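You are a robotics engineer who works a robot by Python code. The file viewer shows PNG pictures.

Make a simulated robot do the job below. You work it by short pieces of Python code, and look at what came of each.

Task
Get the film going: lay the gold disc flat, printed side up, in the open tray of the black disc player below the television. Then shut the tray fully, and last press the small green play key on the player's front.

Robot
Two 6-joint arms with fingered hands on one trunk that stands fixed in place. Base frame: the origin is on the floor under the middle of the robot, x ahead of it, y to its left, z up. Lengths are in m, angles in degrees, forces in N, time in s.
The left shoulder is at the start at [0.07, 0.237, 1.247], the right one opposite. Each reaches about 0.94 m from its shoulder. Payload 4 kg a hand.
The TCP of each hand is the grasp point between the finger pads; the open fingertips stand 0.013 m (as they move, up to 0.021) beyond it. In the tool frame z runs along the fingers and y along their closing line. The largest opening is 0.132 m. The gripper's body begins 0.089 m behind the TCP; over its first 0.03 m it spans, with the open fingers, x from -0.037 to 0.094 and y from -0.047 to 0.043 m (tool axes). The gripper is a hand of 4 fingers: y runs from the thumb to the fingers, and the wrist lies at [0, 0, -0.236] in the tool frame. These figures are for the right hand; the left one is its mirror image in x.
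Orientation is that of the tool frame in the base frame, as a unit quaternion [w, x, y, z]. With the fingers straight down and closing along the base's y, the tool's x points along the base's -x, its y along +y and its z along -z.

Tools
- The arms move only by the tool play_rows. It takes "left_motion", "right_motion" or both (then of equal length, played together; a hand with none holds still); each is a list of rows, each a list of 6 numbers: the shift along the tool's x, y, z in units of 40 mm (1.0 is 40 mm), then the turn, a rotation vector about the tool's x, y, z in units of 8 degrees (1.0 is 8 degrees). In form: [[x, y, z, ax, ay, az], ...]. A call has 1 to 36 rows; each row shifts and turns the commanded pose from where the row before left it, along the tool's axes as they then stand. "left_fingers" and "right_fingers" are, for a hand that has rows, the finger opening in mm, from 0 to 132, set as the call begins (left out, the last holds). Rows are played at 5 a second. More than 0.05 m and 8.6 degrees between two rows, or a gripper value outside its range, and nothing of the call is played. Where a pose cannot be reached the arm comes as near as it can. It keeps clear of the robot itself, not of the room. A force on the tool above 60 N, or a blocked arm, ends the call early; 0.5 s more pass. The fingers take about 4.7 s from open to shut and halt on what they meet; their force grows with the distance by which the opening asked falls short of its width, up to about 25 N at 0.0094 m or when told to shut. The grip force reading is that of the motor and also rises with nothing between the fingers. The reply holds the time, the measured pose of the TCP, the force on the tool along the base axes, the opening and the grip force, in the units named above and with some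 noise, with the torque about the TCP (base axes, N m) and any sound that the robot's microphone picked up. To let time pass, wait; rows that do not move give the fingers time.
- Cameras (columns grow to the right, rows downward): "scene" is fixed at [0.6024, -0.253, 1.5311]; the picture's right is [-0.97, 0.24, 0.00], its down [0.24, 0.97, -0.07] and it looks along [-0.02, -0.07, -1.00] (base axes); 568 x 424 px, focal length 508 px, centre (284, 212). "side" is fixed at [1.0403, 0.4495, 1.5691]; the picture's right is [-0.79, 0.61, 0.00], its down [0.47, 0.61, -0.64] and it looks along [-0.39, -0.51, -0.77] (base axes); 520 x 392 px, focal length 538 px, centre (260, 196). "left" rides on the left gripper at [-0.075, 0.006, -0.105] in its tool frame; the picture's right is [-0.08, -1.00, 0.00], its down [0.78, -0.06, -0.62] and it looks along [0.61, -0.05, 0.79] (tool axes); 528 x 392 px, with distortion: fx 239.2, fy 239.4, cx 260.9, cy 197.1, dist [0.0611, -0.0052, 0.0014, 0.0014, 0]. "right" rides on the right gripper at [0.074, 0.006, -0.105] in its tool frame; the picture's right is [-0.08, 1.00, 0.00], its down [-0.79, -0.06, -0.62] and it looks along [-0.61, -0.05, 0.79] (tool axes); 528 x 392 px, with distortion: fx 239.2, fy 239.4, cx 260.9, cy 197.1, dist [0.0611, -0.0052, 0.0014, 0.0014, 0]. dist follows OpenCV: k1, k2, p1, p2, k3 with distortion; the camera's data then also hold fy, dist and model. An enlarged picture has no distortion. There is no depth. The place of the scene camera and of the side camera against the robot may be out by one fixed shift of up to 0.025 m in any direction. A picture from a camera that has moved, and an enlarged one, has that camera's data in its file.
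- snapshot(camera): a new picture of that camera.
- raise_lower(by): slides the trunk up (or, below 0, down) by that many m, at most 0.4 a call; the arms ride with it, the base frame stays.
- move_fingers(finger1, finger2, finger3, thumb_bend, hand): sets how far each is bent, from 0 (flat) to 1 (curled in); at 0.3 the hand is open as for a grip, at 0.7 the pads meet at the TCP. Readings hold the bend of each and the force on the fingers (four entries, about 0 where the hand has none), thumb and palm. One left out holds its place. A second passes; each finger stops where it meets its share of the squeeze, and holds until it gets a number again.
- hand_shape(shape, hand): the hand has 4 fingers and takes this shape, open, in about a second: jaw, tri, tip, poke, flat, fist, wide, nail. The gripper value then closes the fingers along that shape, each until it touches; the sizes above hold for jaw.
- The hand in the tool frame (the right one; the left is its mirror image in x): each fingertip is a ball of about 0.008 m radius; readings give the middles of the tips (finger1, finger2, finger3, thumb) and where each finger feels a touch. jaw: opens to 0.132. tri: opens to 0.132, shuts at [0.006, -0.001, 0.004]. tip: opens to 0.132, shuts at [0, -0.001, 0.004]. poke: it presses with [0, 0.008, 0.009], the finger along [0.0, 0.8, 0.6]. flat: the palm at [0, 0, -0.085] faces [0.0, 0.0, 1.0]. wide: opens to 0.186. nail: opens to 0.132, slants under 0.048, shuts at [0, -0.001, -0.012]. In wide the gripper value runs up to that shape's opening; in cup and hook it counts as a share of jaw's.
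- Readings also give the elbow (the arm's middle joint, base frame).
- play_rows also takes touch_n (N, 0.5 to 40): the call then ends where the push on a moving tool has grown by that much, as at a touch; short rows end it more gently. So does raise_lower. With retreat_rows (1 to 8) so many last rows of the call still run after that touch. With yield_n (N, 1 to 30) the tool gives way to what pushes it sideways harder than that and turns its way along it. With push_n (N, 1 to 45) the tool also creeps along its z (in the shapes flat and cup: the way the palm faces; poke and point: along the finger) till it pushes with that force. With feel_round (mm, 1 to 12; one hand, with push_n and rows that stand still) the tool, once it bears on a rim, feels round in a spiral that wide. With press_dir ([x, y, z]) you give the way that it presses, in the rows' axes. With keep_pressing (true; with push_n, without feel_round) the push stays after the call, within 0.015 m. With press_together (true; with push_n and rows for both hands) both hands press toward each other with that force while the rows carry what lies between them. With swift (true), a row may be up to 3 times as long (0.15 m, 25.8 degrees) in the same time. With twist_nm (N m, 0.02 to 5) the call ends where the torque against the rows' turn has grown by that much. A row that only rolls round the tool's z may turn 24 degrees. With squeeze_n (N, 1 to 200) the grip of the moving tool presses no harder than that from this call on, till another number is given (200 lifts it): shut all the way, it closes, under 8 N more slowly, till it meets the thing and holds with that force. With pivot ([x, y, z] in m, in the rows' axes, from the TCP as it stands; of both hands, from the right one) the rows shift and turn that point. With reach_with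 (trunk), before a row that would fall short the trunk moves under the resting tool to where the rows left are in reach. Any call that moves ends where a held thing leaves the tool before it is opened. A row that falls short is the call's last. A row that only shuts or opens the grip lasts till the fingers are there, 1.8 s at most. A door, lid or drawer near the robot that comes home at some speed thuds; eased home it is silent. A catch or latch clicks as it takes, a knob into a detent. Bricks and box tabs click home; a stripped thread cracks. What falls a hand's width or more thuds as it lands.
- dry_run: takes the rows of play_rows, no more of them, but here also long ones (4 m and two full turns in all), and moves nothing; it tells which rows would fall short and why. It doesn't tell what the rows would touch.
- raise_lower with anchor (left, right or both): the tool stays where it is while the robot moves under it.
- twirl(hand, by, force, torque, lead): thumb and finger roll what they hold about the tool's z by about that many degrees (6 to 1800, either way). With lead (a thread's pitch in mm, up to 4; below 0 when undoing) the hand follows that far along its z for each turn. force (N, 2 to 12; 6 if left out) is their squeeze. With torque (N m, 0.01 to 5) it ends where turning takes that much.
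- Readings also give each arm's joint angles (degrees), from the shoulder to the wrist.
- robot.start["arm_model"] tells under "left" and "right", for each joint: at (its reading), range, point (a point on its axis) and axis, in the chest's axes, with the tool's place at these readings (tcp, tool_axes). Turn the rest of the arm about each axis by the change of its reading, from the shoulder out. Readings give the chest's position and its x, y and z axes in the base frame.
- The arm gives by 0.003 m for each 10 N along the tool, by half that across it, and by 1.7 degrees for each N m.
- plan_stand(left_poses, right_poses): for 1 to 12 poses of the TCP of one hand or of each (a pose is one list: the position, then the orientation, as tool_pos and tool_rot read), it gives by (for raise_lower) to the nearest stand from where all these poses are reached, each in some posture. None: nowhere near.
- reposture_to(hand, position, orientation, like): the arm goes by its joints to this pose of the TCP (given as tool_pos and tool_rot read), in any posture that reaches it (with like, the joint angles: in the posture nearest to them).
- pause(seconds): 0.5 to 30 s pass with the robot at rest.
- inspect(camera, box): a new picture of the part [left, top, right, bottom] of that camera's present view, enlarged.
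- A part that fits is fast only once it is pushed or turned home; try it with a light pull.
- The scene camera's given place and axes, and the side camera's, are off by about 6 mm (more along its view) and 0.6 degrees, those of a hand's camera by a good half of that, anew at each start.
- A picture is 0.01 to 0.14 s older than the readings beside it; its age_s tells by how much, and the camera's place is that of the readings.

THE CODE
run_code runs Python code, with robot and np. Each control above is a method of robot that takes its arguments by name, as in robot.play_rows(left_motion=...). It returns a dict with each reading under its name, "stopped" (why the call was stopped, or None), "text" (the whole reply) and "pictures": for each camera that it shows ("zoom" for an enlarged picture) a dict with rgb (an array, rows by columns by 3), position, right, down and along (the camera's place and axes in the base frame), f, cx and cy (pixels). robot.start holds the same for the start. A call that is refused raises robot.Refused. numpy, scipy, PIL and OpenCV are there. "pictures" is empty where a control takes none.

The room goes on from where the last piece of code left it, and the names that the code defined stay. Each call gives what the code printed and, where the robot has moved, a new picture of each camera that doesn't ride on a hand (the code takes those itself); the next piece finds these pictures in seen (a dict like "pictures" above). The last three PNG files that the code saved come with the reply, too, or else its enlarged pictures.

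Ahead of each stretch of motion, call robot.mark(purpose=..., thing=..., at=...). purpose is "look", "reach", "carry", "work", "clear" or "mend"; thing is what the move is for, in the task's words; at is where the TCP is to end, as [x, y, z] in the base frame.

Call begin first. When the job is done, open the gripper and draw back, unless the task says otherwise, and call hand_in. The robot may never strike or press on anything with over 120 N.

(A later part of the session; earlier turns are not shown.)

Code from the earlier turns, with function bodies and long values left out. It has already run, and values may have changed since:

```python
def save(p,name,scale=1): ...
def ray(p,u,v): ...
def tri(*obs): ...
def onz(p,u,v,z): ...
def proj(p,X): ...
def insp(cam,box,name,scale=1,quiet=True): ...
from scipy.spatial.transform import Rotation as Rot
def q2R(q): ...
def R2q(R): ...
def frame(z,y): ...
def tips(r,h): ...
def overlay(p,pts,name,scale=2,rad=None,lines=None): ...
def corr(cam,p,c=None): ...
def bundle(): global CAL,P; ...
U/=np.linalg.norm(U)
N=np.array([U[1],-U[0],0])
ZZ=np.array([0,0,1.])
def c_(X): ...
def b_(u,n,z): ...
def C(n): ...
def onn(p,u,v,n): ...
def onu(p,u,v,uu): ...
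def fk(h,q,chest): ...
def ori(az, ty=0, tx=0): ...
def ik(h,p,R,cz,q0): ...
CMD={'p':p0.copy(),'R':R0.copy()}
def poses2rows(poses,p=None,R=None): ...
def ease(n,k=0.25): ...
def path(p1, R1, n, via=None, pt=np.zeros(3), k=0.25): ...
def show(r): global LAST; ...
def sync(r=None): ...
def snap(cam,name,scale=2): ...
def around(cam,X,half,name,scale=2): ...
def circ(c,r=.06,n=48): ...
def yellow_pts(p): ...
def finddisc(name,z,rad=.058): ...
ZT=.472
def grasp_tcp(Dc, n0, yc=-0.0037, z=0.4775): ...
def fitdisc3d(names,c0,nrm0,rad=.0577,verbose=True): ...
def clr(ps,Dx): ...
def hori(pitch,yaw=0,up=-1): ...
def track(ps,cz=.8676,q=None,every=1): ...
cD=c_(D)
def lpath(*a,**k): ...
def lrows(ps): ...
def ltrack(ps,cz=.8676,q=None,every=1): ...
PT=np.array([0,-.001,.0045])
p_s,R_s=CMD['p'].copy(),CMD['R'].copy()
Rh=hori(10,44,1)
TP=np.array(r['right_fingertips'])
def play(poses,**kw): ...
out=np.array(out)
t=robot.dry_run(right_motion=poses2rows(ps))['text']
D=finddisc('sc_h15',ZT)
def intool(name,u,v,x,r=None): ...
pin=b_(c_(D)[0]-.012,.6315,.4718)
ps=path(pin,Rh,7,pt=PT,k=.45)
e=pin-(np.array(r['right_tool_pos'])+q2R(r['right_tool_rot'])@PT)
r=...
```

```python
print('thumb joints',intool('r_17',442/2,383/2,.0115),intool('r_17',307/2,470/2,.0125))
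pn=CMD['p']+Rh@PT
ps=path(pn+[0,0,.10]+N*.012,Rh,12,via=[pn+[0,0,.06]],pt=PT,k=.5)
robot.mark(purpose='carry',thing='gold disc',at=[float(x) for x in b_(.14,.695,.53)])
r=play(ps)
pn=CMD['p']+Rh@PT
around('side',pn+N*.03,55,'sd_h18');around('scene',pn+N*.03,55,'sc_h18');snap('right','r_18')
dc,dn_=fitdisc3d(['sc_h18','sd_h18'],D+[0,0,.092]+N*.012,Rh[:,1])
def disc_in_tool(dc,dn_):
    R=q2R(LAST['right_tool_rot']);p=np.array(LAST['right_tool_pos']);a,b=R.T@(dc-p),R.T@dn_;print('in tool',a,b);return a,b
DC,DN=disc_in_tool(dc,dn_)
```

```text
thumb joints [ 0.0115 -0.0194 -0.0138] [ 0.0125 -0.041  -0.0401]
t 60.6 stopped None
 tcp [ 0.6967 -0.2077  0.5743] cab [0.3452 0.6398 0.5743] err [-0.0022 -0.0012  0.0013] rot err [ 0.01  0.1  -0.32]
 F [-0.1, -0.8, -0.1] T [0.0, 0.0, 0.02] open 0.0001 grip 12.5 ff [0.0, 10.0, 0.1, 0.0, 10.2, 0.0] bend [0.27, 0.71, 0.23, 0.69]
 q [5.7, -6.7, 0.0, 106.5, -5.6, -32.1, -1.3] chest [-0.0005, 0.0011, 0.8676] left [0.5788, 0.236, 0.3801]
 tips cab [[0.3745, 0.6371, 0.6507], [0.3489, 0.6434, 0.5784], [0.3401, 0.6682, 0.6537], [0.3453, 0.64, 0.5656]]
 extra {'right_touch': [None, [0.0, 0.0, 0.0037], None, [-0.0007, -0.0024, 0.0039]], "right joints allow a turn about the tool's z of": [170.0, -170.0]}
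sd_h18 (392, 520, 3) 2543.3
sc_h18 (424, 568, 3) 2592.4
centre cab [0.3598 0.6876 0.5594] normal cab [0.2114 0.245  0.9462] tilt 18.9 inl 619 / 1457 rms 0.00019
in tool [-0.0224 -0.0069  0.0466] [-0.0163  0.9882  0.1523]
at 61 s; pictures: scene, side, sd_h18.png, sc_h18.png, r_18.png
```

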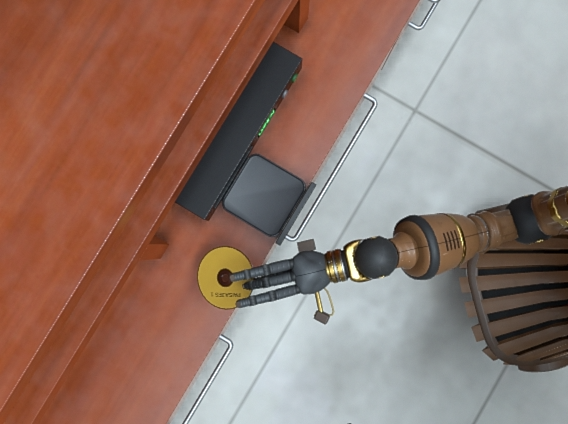

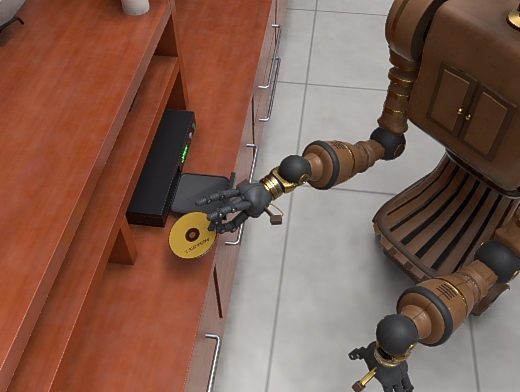

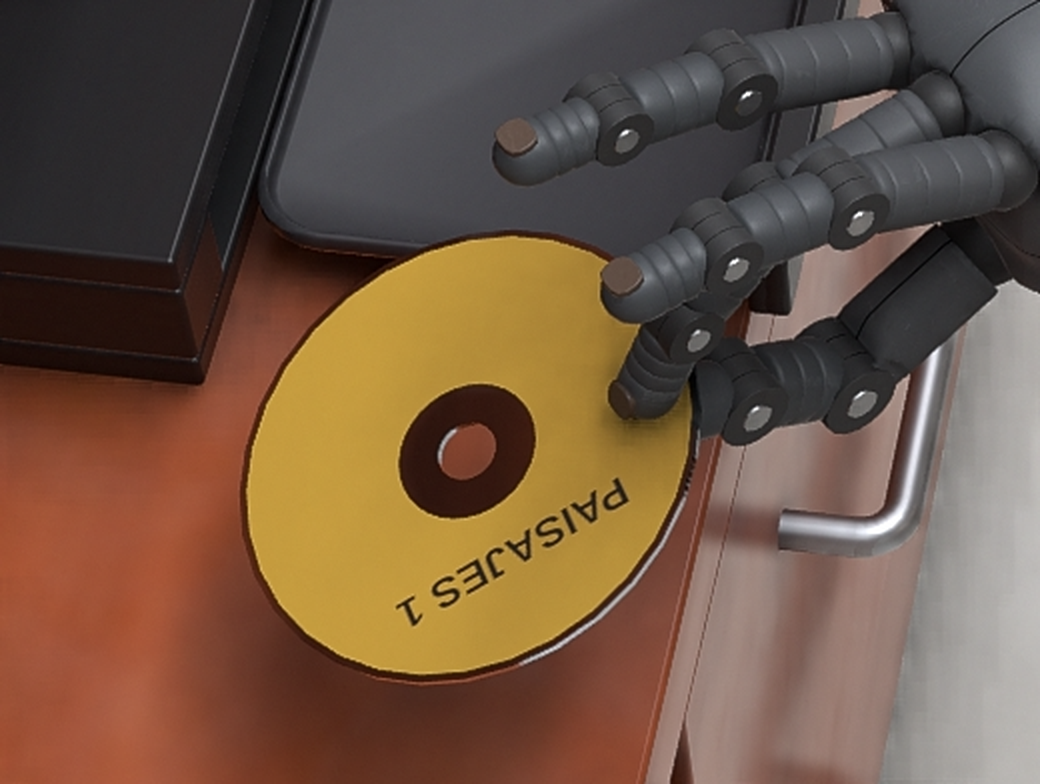

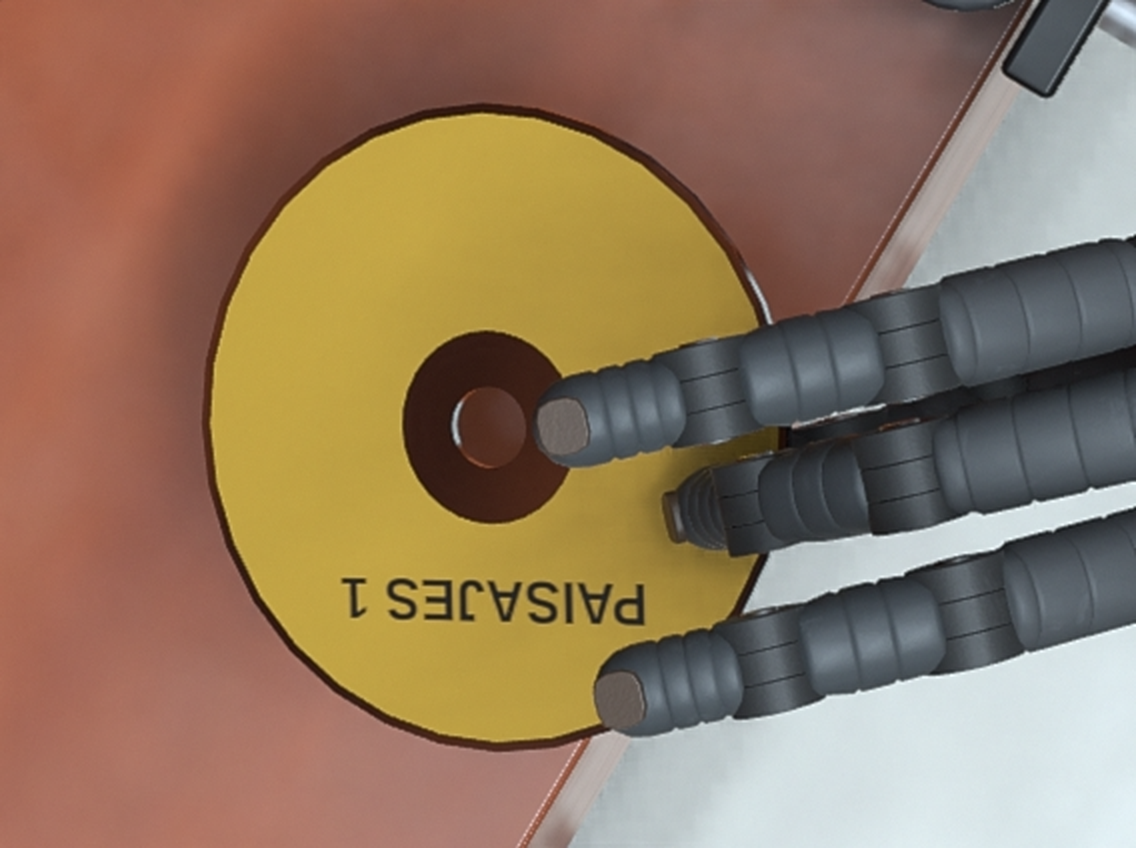

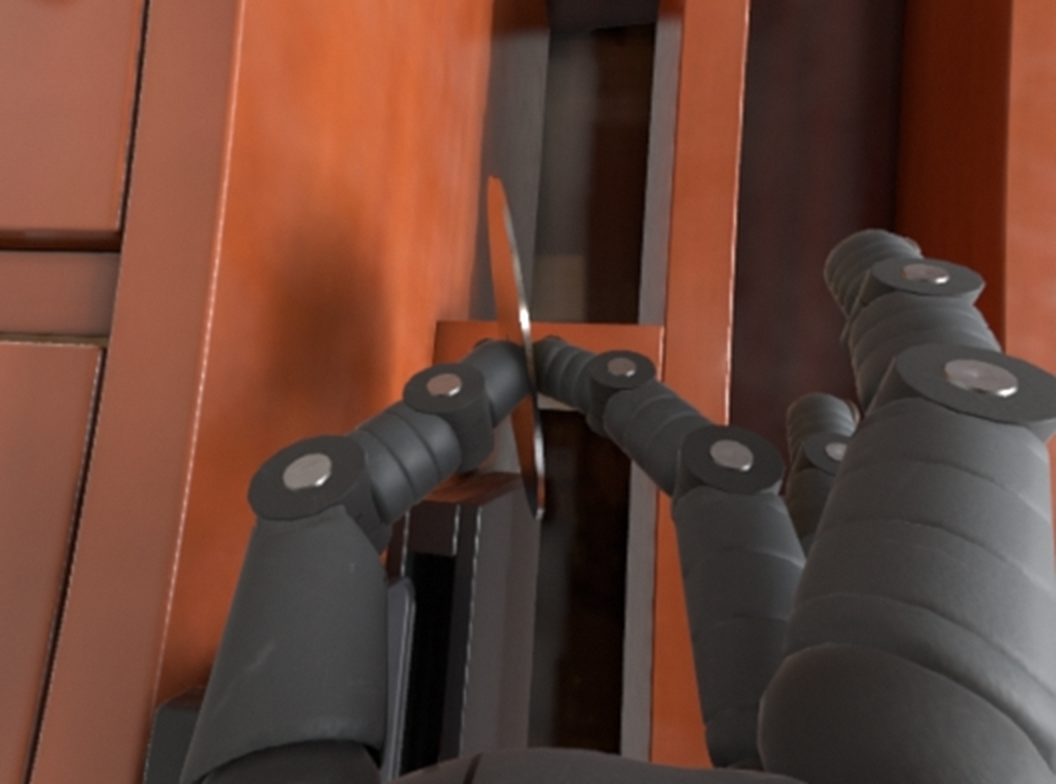

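```python
for z in (.491,.493,.495):
    print('z',z)
    print(' sc outer: right',c_(onz(C('sc_tray2'),680/2,162/2,z))[0].round(4),'left',c_(onz(C('sc_tray2'),400/2,650/2,z))[0].round(4),'back',c_(onz(C('sc_tray2'),297/2,270/2,z))[1].round(4),'front',c_(onz(C('sc_tray2'),790/2,545/2,z))[1].round(4))
    print(' sd outer: right',c_(onz(C('sd_tray2'),550/2,140/2,z))[0].round(4),'left',c_(onz(C('sd_tray2'),430/2,641/2,z))[0].round(4),'back',c_(onz(C('sd_tray2'),177/2,350/2,z))[1].round(4))
    print(' r outer: right',c_(onz(C('r_tray2'),350/2,268/2,z))[0].round(4),'left',c_(onz(C('r_tray2'),760/2,595/2,z))[0].round(4),'back',c_(onz(C('r_tray2'),300/2,612/2,z))[1].round(4))
TC=np.array([.1838,.7113]);ZF=.490
BOX={'table':([-1,.6443,0],[2,1.2,.4705]),'plate':([.113,.631,.486],[.255,.641,.5088]),'player':([-.089,.7838,.47],[.2874,1.05,.5265]),
'floor':([.116,.6435,.486],[.2515,.779,ZF]),'rimR':([.116,.6435,.486],[.120,.779,.495]),'rimL':([.2475,.6435,.486],[.2515,.779,.495]),'rimF':([.116,.6435,.486],[.2515,.6475,.495]),'rimB':([.116,.775,.486],[.2515,.779,.495]),
'shelf':([-.17,.828,.615],[2,1.2,.84]),'post':([.37,.828,.47],[.406,1.2,.62]),'post2':([-.17,.828,.47],[-.12,1.2,1.2])}
def boxd(X,skip=()):
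    c=c_(X);return min((float(np.linalg.norm(np.maximum(0,np.maximum(np.array(a)-c,c-np.array(b))))),k) for k,(a,b) in BOX.items() if k not in skip)
def handspheres(op=0):
    f=op/26.
    t=np.array([0,-.0094-.0137*f,.0037]);j1=np.array([0,-.0194-.0096*f,-.0138-.002*f]);j2=np.array([0,-.041-.006*f,-.040-.005*f]);j3=np.array([0,-.03,-.10])
    L=[(t,.0087,'ttip'),((t+j1)/2,.0095,'td'),(j1,.0115,'tj1'),((j1+j2)/2,.0105,'tm'),(j2,.013,'tj2'),((j2+j3)/2,.013,'tp')]
    d=(t-j1)/np.linalg.norm(t-j1);dor=np.array([0,-d[2],d[1]])
    L+=[(t+d*.0077+dor*.0092+[s*.0055,0,0],.0005,'nail') for s in(1,-1)]
    L+=[(np.array([0,0,-.115]),.05,'palm'),(np.array([.08,.006,-.105]),.02,'cam'),(np.array([-.05,0,-.12]),.02,'box'),(np.array([0,0,-.236]),.05,'wrist')]
    return L
def discpts(DC,DN,n=36):
    a=np.cross(DN,[1,0,0]);a/=np.linalg.norm(a);b=np.cross(DN,a)
    return [DC+.06*(a*np.cos(t)+b*np.sin(t)) for t in np.linspace(0,2*np.pi,n,endpoint=False)]
def check(ps,op=0,disc=True):
    for i,(p,R) in enumerate(ps):
        o=op[i] if hasattr(op,'__len__') else op
        h=min((round(boxd(p+R@c)[0]-rr,4),nm,boxd(p+R@c)[1]) for c,rr,nm in handspheres(o))
        d=min(boxd(p+R@x) for x in discpts(DC,DN)) if disc else None
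        print(i,h,d and (round(d[0],4),d[1]))
PC=np.array([0,-.0015,.004])
def place_pose(sig,theta,cfin,lift=0):
    a,t=np.radians(sig),np.radians(theta);s=N*np.cos(a)+U*np.sin(a)
    sw=s*np.cos(t)-ZZ*np.sin(t);nw=s*np.sin(t)+ZZ*np.cos(t)
    st=DC-PC;st-=DN*(st@DN);st/=np.linalg.norm(st)
    R=np.column_stack([sw,nw,np.cross(sw,nw)])@np.column_stack([st,DN,np.cross(st,DN)]).T
    Lp=b_(cfin[0],cfin[1],ZF+.0012+lift)+.06*s
    return Lp-.06*sw-R@DC,R,s
cfin=TC+[.001,0]
pa,Ra,sdir=place_pose(60,24,cfin,.014)
print(c_(pa),[c_(Ra[:,i]) for i in range(3)])
ps=path(pa+Ra@PT,Ra,18,via=[b_(.27,.67,.585),pa+Ra@PT+[0,0,.04]],pt=PT,k=.35)
check(ps);track(ps,every=3);print(robot.dry_run(right_motion=poses2rows(ps))['text'])
```

```text
z 0.491
 sc outer: right 0.1159 left 0.2514 back 0.7798 front 0.6437
 sd outer: right 0.1144 left 0.2534 back 0.7809
 r outer: right 0.1141 left 0.256 back 0.7799
z 0.493
 sc outer: right 0.1161 left 0.2514 back 0.7795 front 0.6437
 sd outer: right 0.1161 left 0.2549 back 0.7802
 r outer: right 0.1126 left 0.2537 back 0.7786
z 0.495
 sc outer: right 0.1164 left 0.2514 back 0.7792 front 0.6436
 sd outer: right 0.1179 left 0.2563 back 0.7796
 r outer: right 0.1111 left 0.2515 back 0.7773
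[0.1469 0.6916 0.5502] [array([ 0.0707, -0.9823,  0.1736]), array([0.2073, 0.1847, 0.9607]), array([ 0.9757,  0.0319, -0.2166])]
0 (0.0548, 'tj2', 'plate') (0.0648, 'player')
1 (0.0482, 'tj2', 'plate') (0.0605, 'player')
2 (0.0395, 'tj2', 'plate') (0.0546, 'player')
3 (0.0306, 'tj2', 'plate') (0.047, 'player')
4 (0.0259, 'tj2', 'plate') (0.0396, 'player')
5 (0.0274, 'tj2', 'plate') (0.0327, 'player')
6 (0.0286, 'tj2', 'plate') (0.0284, 'player')
7 (0.0294, 'tj2', 'plate') (0.0261, 'player')
8 (0.0303, 'tj2', 'plate') (0.0237, 'player')
9 (0.0311, 'tj2', 'plate') (0.0211, 'player')
10 (0.0315, 'tj2', 'plate') (0.0181, 'player')
11 (0.0316, 'tj2', 'plate') (0.0146, 'player')
12 (0.0307, 'tj2', 'rimR') (0.0114, 'player')
13 (0.0267, 'tj2', 'rimR') (0.0095, 'player')
14 (0.0235, 'tj2', 'rimR') (0.0094, 'player')
15 (0.0206, 'tj2', 'rimR') (0.01, 'player')
16 (0.0182, 'tj2', 'rimR') (0.0107, 'player')
17 (0.0166, 'tj2', 'rimR') (0.0112, 'player')
   0 [  5.  -5.   0. 107.  -3. -32.  -2.] 0.0 elbow [ 0.14 -0.2   0.52] wrist cab [0.18 0.48 0.62]
   3 [  4.   5.   0. 110.  11. -35.  -4.] 0.0 elbow [ 0.13 -0.27  0.51] wrist cab [0.13 0.5  0.62]
   6 [ -1.  26.   0. 112.  36. -31.  -5.] 0.0 elbow [ 0.1  -0.39  0.54] wrist cab [0.06 0.55 0.63]
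   9 [ -6.  45.   0. 109.  75. -22. -25.] 0.0 elbow [ 0.07 -0.49  0.61] wrist cab [-0.02  0.6   0.63]
   12 [ -9.  54.   0. 100. 121. -27. -63.] 0.0 elbow [ 0.07 -0.53  0.66] wrist cab [-0.07  0.64  0.62]
   15 [ -6.  53.   0.  93. 128. -39. -72.] 0.0 elbow [ 0.08 -0.52  0.65] wrist cab [-0.08  0.68  0.61]
   17 [ -4.  52.   0.  90. 128. -43. -72.] 0.0 elbow [ 0.09 -0.52  0.65] wrist cab [-0.08  0.68  0.6 ]
every row is in reach
right fingertips at the last pose, as now bent (base frame): [[0.601, -0.365, 0.629], [0.596, -0.382, 0.555], [0.63, -0.4, 0.624], [0.59, -0.385, 0.542]]
at 61 s; pictures: scene, side
```

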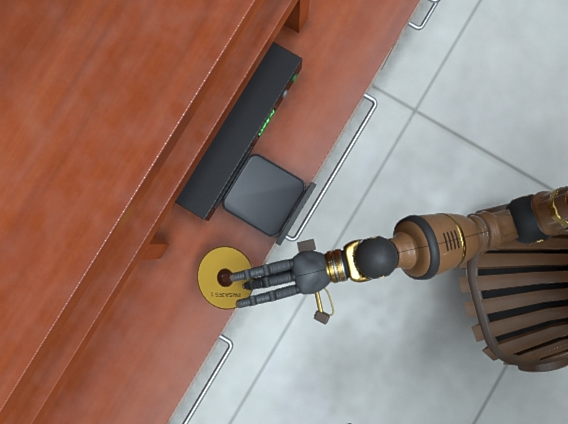

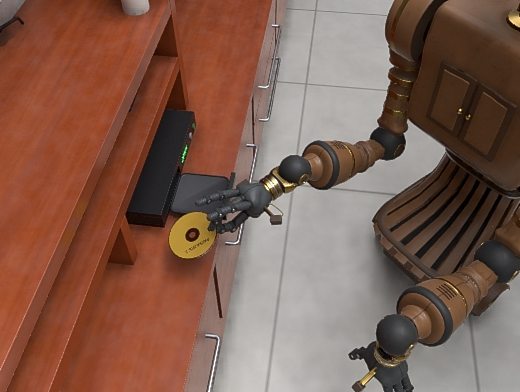

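```python
ps=path(pa+Ra@PT,Ra,22,via=[b_(.27,.662,.585),pa+Ra@PT+[0,0,.042]-N*.010],pt=PT,k=.35)
r=play(ps)
tc=b_(TC[0],TC[1],.495)
around('side',tc+[0,0,.02],55,'sd_h19');around('scene',tc,60,'sc_h19');snap('right','r_19')
dc,dn_=fitdisc3d(['sc_h19','sd_h19'],pa+Ra@DC,Ra@DN);print('wanted',c_(pa+Ra@DC),c_(Ra@DN))
disc_in_tool(dc,dn_)
```

```text
t 65.5 stopped None
 tcp [ 0.593  -0.3864  0.5499] cab [0.1455 0.6927 0.5499] err [-0.0003 -0.0017 -0.0003] rot err [ 0.15 -0.07  0.04]
 F [0.2, 0.7, 0.5] T [0.0, 0.04, -0.01] open 0.0001 grip 11.9 ff [0.0, 10.0, 0.0, 0.1, 10.2, 0.1] bend [0.27, 0.71, 0.23, 0.69]
 q [-4.6, 52.3, 0.0, 90.3, 128.9, -43.2, -72.9] chest [-0.0004, 0.0009, 0.8676] left [0.5788, 0.2359, 0.3801]
 tips cab [[0.1676, 0.6847, 0.6283], [0.1508, 0.6935, 0.5537], [0.1632, 0.7307, 0.6232], [0.1454, 0.6912, 0.5413]]
 extra {'right_touch': [None, [0.0002, 0.0006, 0.0038], None, [0.0015, -0.0017, 0.0041]], "right joints allow a turn about the tool's z of": [240.0, -100.0]}
sd_h19 (392, 520, 3) 2545.7
sc_h19 (424, 568, 3) 2390.7
centre cab [0.1868 0.7123 0.5295] normal cab [0.3645 0.2032 0.9088] tilt 24.7 inl 592 / 1209 rms 0.0002
wanted [0.1893 0.7139 0.5296] [0.3522 0.2034 0.9135]
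in tool [-0.02   -0.0075  0.0453] [-0.0154  0.9857  0.1676]
at 65 s; pictures: scene, side, sd_h19.png, sc_h19.png, r_19.png
```

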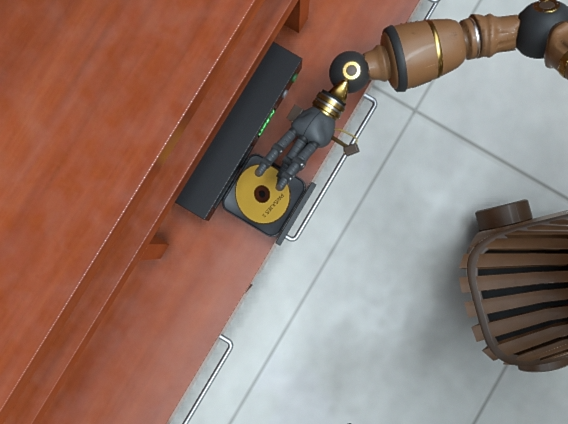

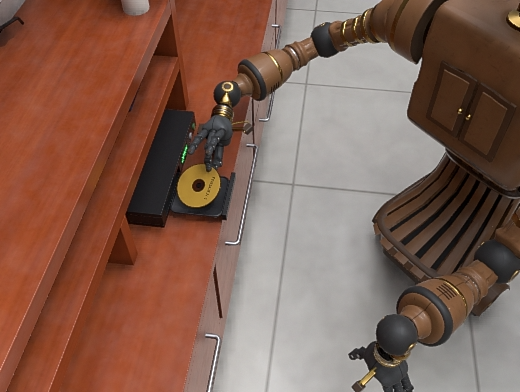

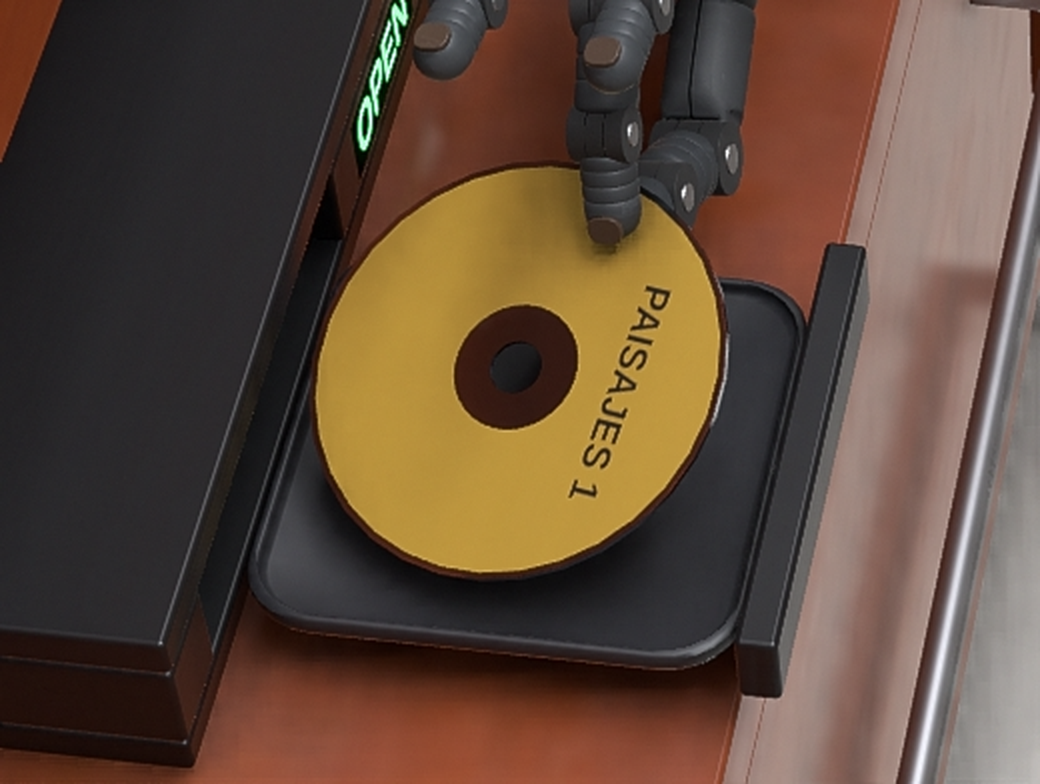

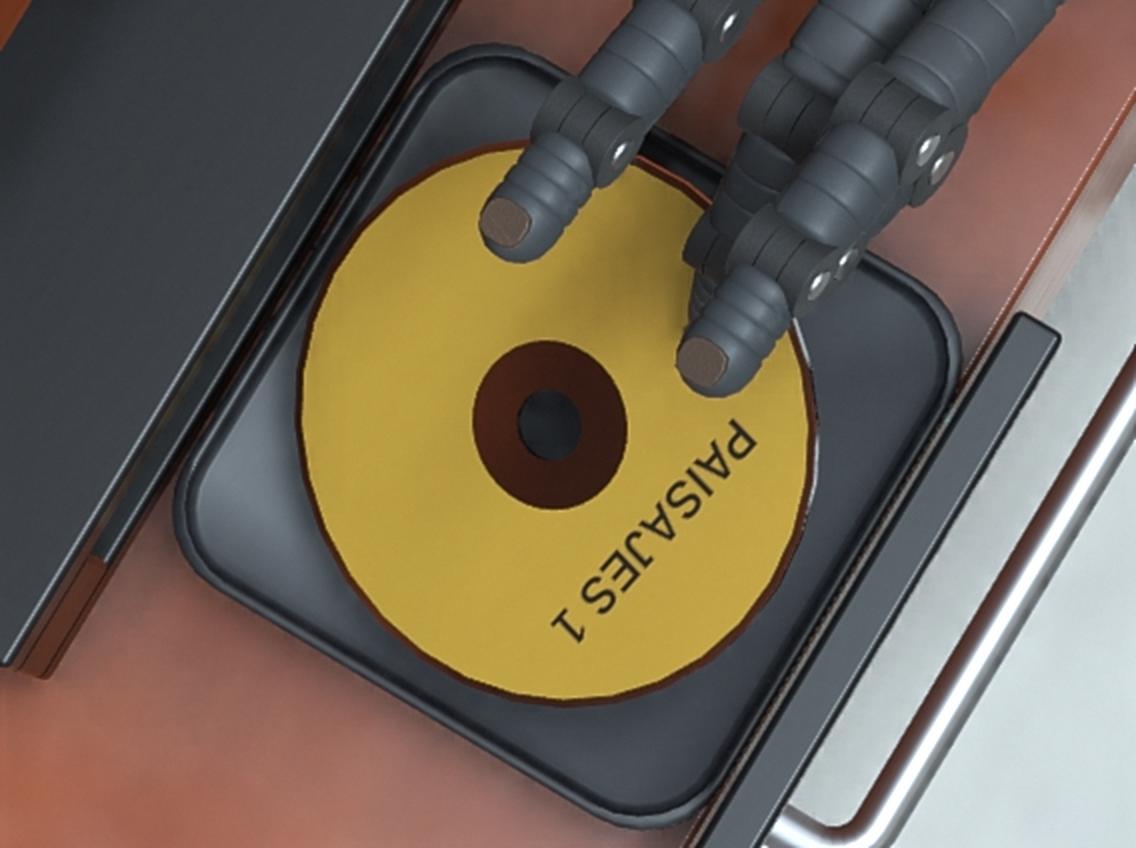

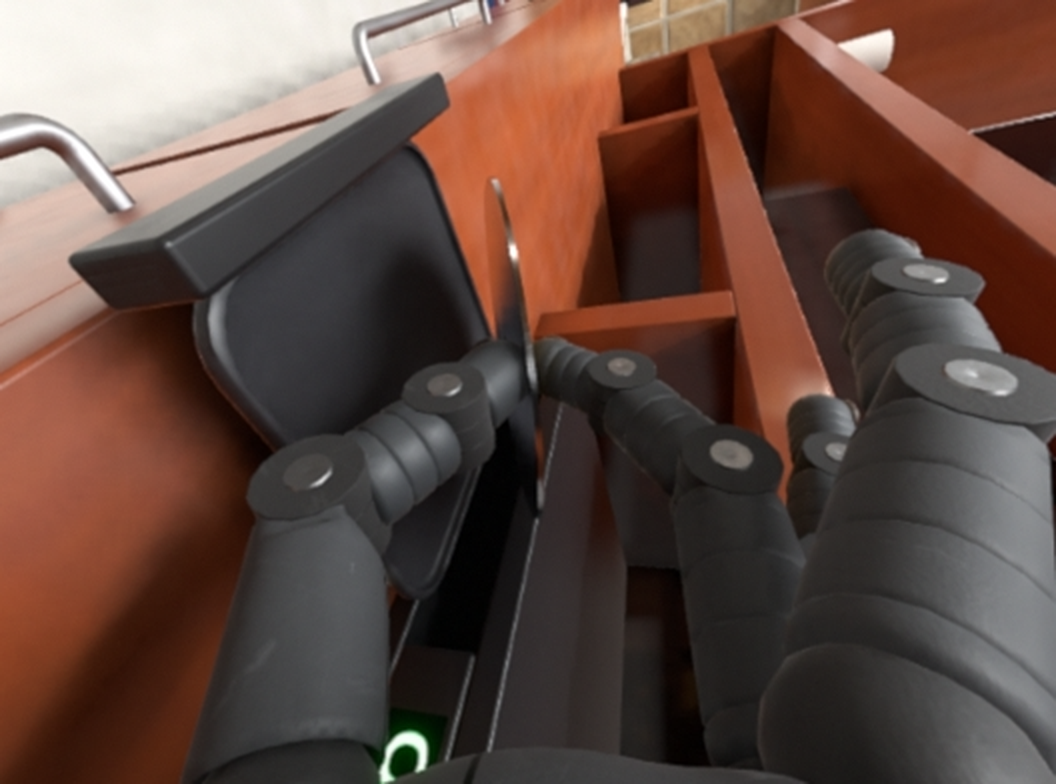

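```python
def lowpt(dc,dn_):
    s=np.r_[dn_[:2],0];s/=np.linalg.norm(s);sw=s-dn_*(s@dn_);sw/=np.linalg.norm(sw);Lp=dc+.06*sw
    print('low point',c_(Lp),'flat centre would be',c_(Lp-.06*s)[:2],'off tray centre',c_(Lp-.06*s)[:2]-TC);return Lp,s
Lp,s=lowpt(dc,dn_)
shift=b_(cfin[0],cfin[1],ZF+.0012)-(Lp-.06*s);print(c_(shift))
p_s,R_s=CMD['p'].copy(),CMD['R'].copy()
ps=path(p_s+shift,R_s,6,via=[p_s+np.r_[shift[:2],shift[2]*.4]],k=.3)
ax=np.cross(ZZ,s);L2=Lp+shift;pc=p_s+shift+R_s@PC
hx=np.cross(ZZ,R_s[:,2]);hx/=np.linalg.norm(hx)
for f in(.25,.5,.75,1):
    R=Rot.from_rotvec(hx*np.radians(8*f)).as_matrix()@R_s
    pcn=L2+Rot.from_rotvec(-ax*np.radians(2.5*f)).apply(pc-L2)
    ps.append((pcn-R@PC,R))
print(c_(ps[-1][0]),c_(ps[-1][1][:,2]))
check(ps,disc=False)
assert ps[-1][1][2,2]<R_s[2,2] and ps[-1][0][2]<ps[5][0][2]
r=play(ps)
around('side',tc+[0,0,.01],45,'sd_h20');around('scene',tc,60,'sc_h20');snap('right','r_20')
dc,dn_=fitdisc3d(['sc_h20','sd_h20'],dc+shift-[0,0,.002],dn_);Lp,s=lowpt(dc,dn_)
```

```text
low point [0.2344 0.7389 0.5045] flat centre would be [0.182  0.7097] off tray centre [-0.0018 -0.0016]
[ 0.0028  0.0016 -0.0133]
[0.1484 0.6924 0.5331] [ 0.9361  0.0306 -0.3504]
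0 (0.0155, 'tj2', 'rimR') None
1 (0.0131, 'tj2', 'rimR') None
2 (0.0105, 'tj2', 'rimR') None
3 (0.008, 'tj2', 'rimR') None
4 (0.0057, 'tj2', 'rimR') None
5 (0.0048, 'tj2', 'rimR') None
6 (0.0063, 'tj2', 'rimR') None
7 (0.0078, 'tj2', 'rimR') None
8 (0.009, 'tm', 'rimR') None
9 (0.0094, 'tm', 'rimR') None
t 67.8 stopped None
 tcp [ 0.5936 -0.3856  0.5328] cab [0.1465 0.6925 0.5328] err [-0.0013 -0.0015 -0.0003] rot err [ 0.18  0.04 -0.01]
 F [0.2, -0.6, 0.1] T [0.02, -0.07, 0.03] open 0.0001 grip 12.1 ff [0.0, 10.9, 0.1, 0.0, 10.7, 0.0] bend [0.27, 0.71, 0.23, 0.69]
 q [-2.9, 52.2, 0.0, 91.6, 114.7, -44.8, -60.7] chest [-0.0005, 0.0011, 0.8676] left [0.5788, 0.236, 0.3801]
 tips cab [[0.1794, 0.685, 0.6074], [0.1523, 0.6934, 0.5358], [0.1742, 0.731, 0.6026], [0.1452, 0.691, 0.5244]]
 extra {'right_touch': [None, [0.0002, -0.0001, 0.0056], None, [-0.0005, -0.0021, 0.0029]], "right joints allow a turn about the tool's z of": [230.0, -110.0]}
sd_h20 (392, 520, 3) 3111.4
sc_h20 (424, 568, 3) 2390.7
centre cab [0.1892 0.7137 0.5151] normal cab [0.349  0.1258 0.9287] tilt 21.8 inl 649 / 1452 rms 0.00019
low point [0.2416 0.7326 0.4929] flat centre would be [0.1851 0.7122] off tray centre [0.0013 0.0009]
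at 68 s; pictures: scene, side, sd_h20.png, sc_h20.png, r_20.png
```

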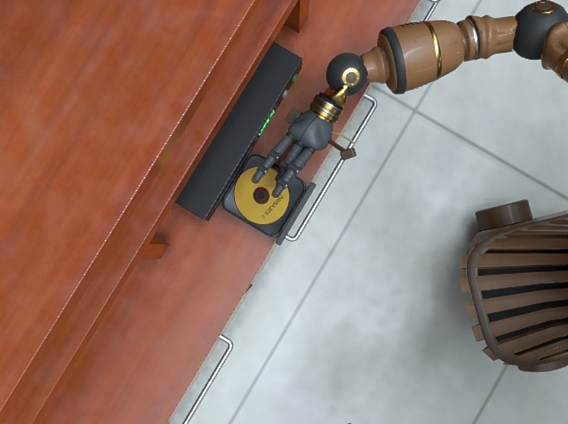

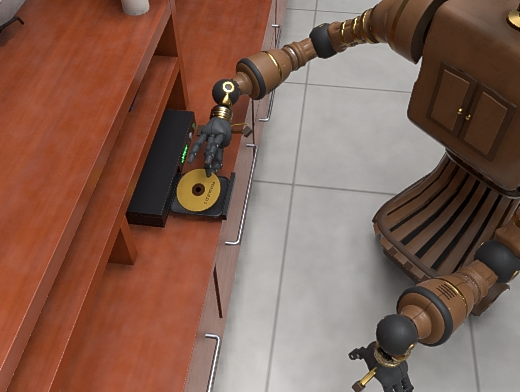

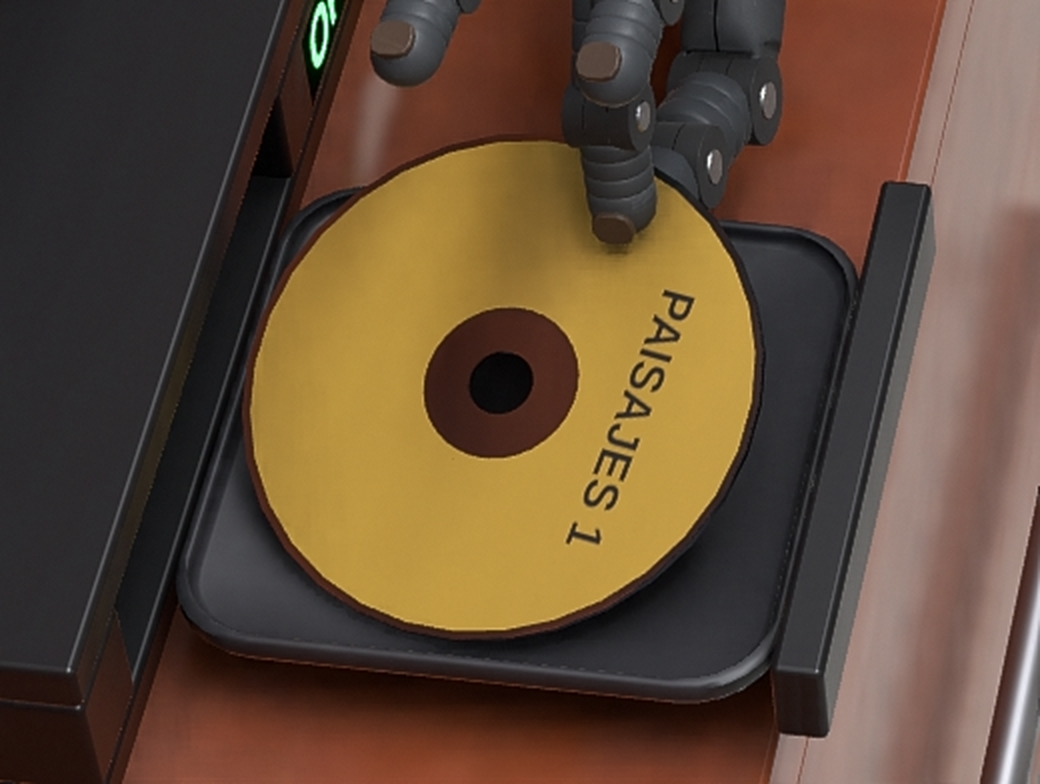

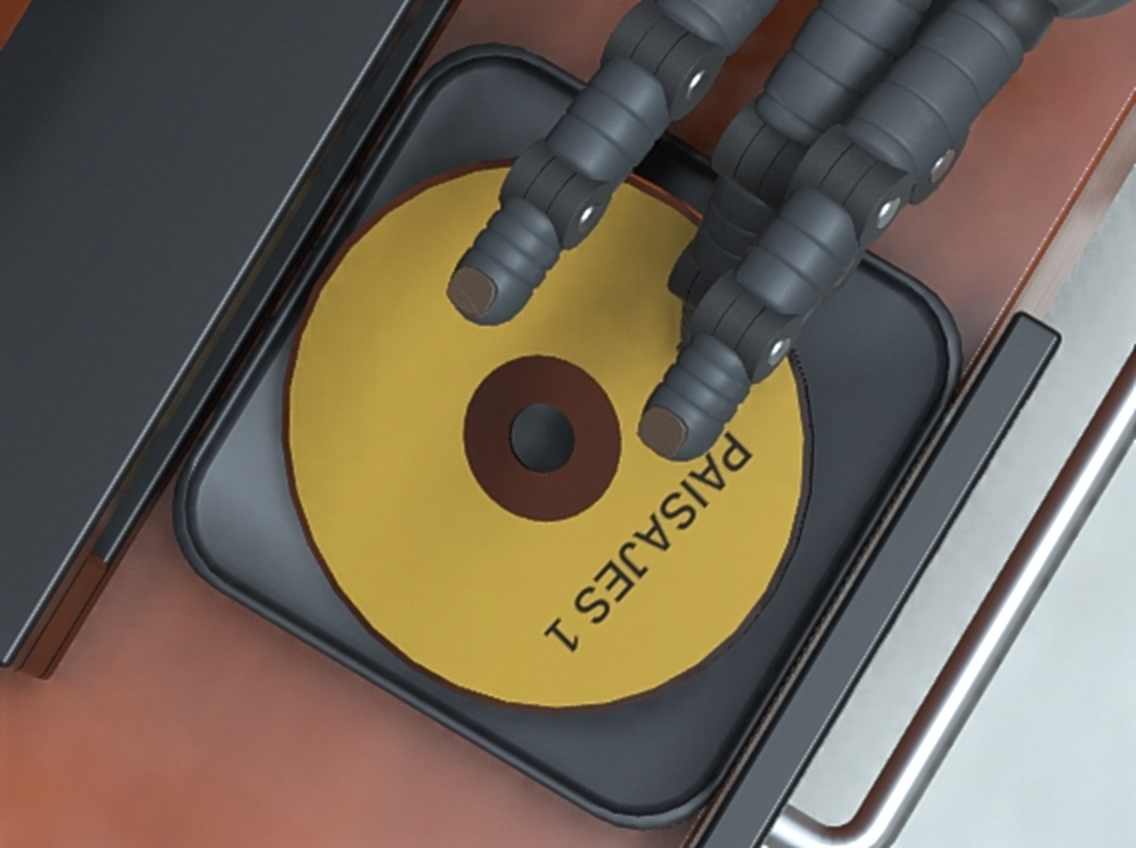

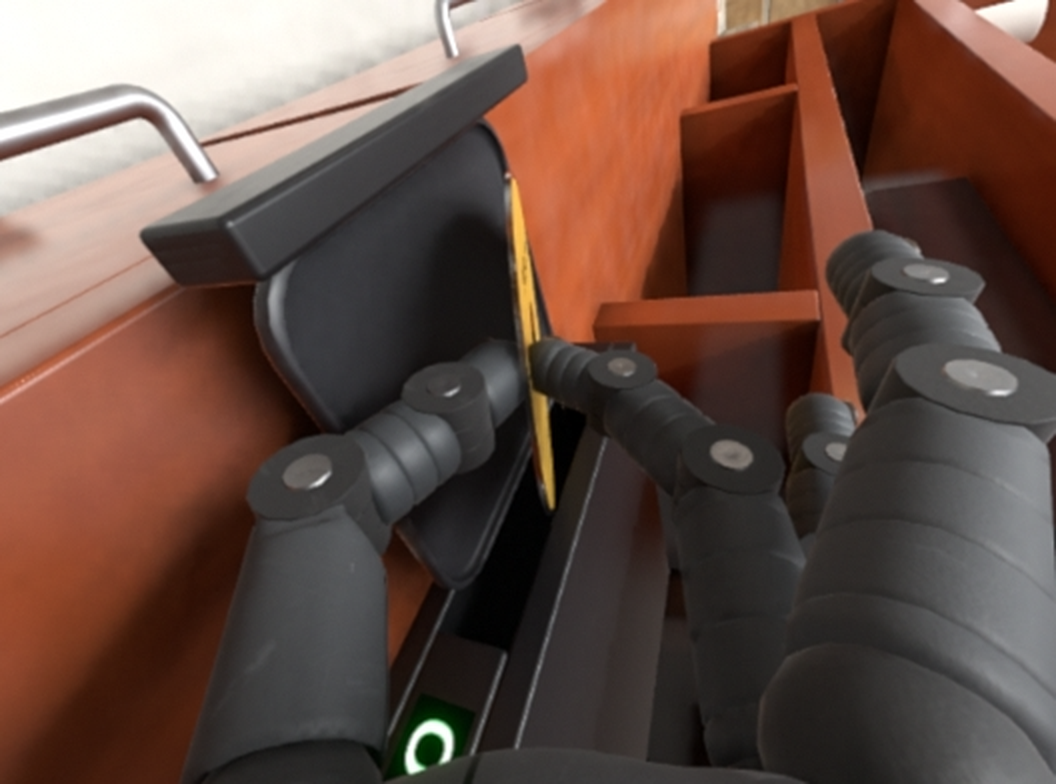

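```python
ZF=.4915;BOX['floor'][1][2]=ZF
for k in('rimR','rimL','rimF','rimB'):BOX[k][1][2]=.4955
sync()
TO=np.array([0,-.021,.0037])
cflat=b_(.1851,.7122,ZF)
t0=CMD['p']+CMD['R']@TO
s=cflat-t0;s[2]=0;s/=np.linalg.norm(s);print('sigma',np.degrees(np.arctan2(s@U,s@N)),'dist from flat centre',(cflat-t0)@s,'h',t0[2]-ZF)
hx=np.cross(ZZ,CMD['R'][:,2]);hx/=np.linalg.norm(hx)
Rr=Rot.from_rotvec(hx*np.radians(30)).as_matrix()@CMD['R']
t1=cflat-s*.062+[0,0,.020]
ps=[]
for i,(f,g) in enumerate(zip(ease(14,.3),np.r_[np.zeros(5),ease(9,.35)])):
    R=Rot.from_rotvec(hx*np.radians(30*f)).as_matrix()@CMD['R'];ps.append((t0+(t1-t0)*g-R@TO,R))
check(ps,op=[min(22,6*(i+2)) for i in range(14)],disc=False)
t=robot.dry_run(right_motion=poses2rows(ps))['text'];print(t)
```

```text
sigma 60.82548206339136 dist from flat centre 0.048382764526103794 h 0.02065296307632608
0 (0.0077, 'tm', 'rimR') None
1 (0.0079, 'tm', 'rimR') None
2 (0.0075, 'tj1', 'rimR') None
3 (0.0084, 'tj1', 'rimR') None
4 (0.0089, 'nail', 'floor') None
5 (0.0086, 'nail', 'floor') None
6 (0.0083, 'nail', 'floor') None
7 (0.008, 'nail', 'floor') None
8 (0.0078, 'nail', 'floor') None
9 (0.0076, 'nail', 'floor') None
10 (0.0074, 'nail', 'floor') None
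11 (0.0072, 'nail', 'floor') None
12 (0.0071, 'nail', 'floor') None
13 (0.0071, 'nail', 'floor') None
every row is in reach
right fingertips at the last pose, as now bent (base frame): [[0.629, -0.332, 0.577], [0.593, -0.378, 0.528], [0.656, -0.369, 0.574], [0.582, -0.385, 0.521]]
at 68 s; pictures: scene, side
```

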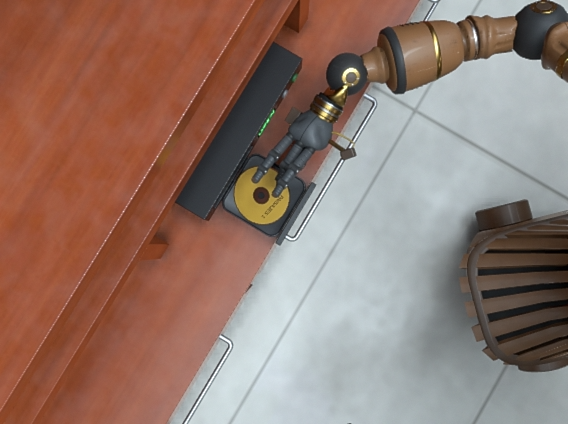

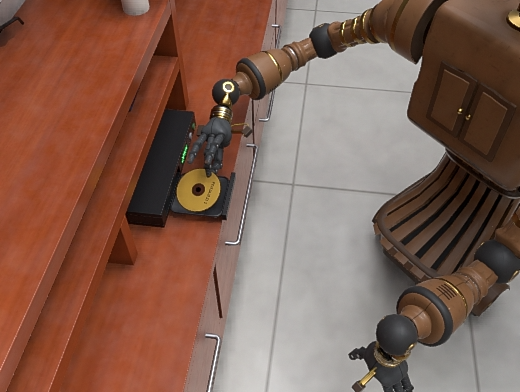

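```python
ps=[(CMD['p'].copy(),CMD['R'].copy())]*3+ps
robot.mark(purpose='carry',thing='gold disc',at=[float(x) for x in ps[-1][0]])
r=play(ps,right_fingers=22);print(r['right_fingertips'])
around('side',tc+[0,0,.01],45,'sd_h21');around('scene',tc,60,'sc_h21');snap('right','r_21')
dc,dn_=fitdisc3d(['sc_h21','sd_h21'],cflat+[0,0,.014]+s*.0015,ZZ*.975+s*.22);Lp,_=lowpt(dc,dn_)
```

```text
t 72.3 stopped None
 tcp [ 0.5879 -0.3821  0.5268] cab [0.1449 0.686  0.5268] err [ 0.0002  0.0005 -0.0007] rot err [ 0.25 -0.15 -0.11]
 F [0.5, -0.4, 0.3] T [0.0, 0.0, 0.02] open 0.0244 grip 0.0 ff [0.0, 0.0, 0.0, 0.0, 0.0, 0.0] bend [0.01, 0.63, 0.01, 0.62]
 q [10.0, 47.8, 0.0, 98.9, 72.7, -73.5, -25.9] chest [-0.0005, 0.0011, 0.8676] left [0.5788, 0.236, 0.3801]
 tips cab [[0.2182, 0.6843, 0.6029], [0.1623, 0.6899, 0.5345], [0.2108, 0.7293, 0.5981], [0.1301, 0.6814, 0.5103]]
 extra {"right joints allow a turn about the tool's z of": [190.0, -140.0]}
[[0.0232, 0.1024, -0.0115], [0.0001, 0.0187, 0.0053], [-0.0226, 0.1032, -0.0116], [0.0, -0.0224, 0.0031]]
sd_h21 (392, 520, 3) 3111.4
sc_h21 (424, 568, 3) 2390.7
centre cab [0.1882 0.7145 0.4918] normal cab [0.    0.001 1.   ] tilt 0.1 inl 584 / 1296 rms 0.00035
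low point [0.1889 0.7745 0.4917] flat centre would be [0.1882 0.7145] off tray centre [0.0044 0.0032]
at 72 s; pictures: scene, side, sd_h21.png, sc_h21.png, r_21.png
```

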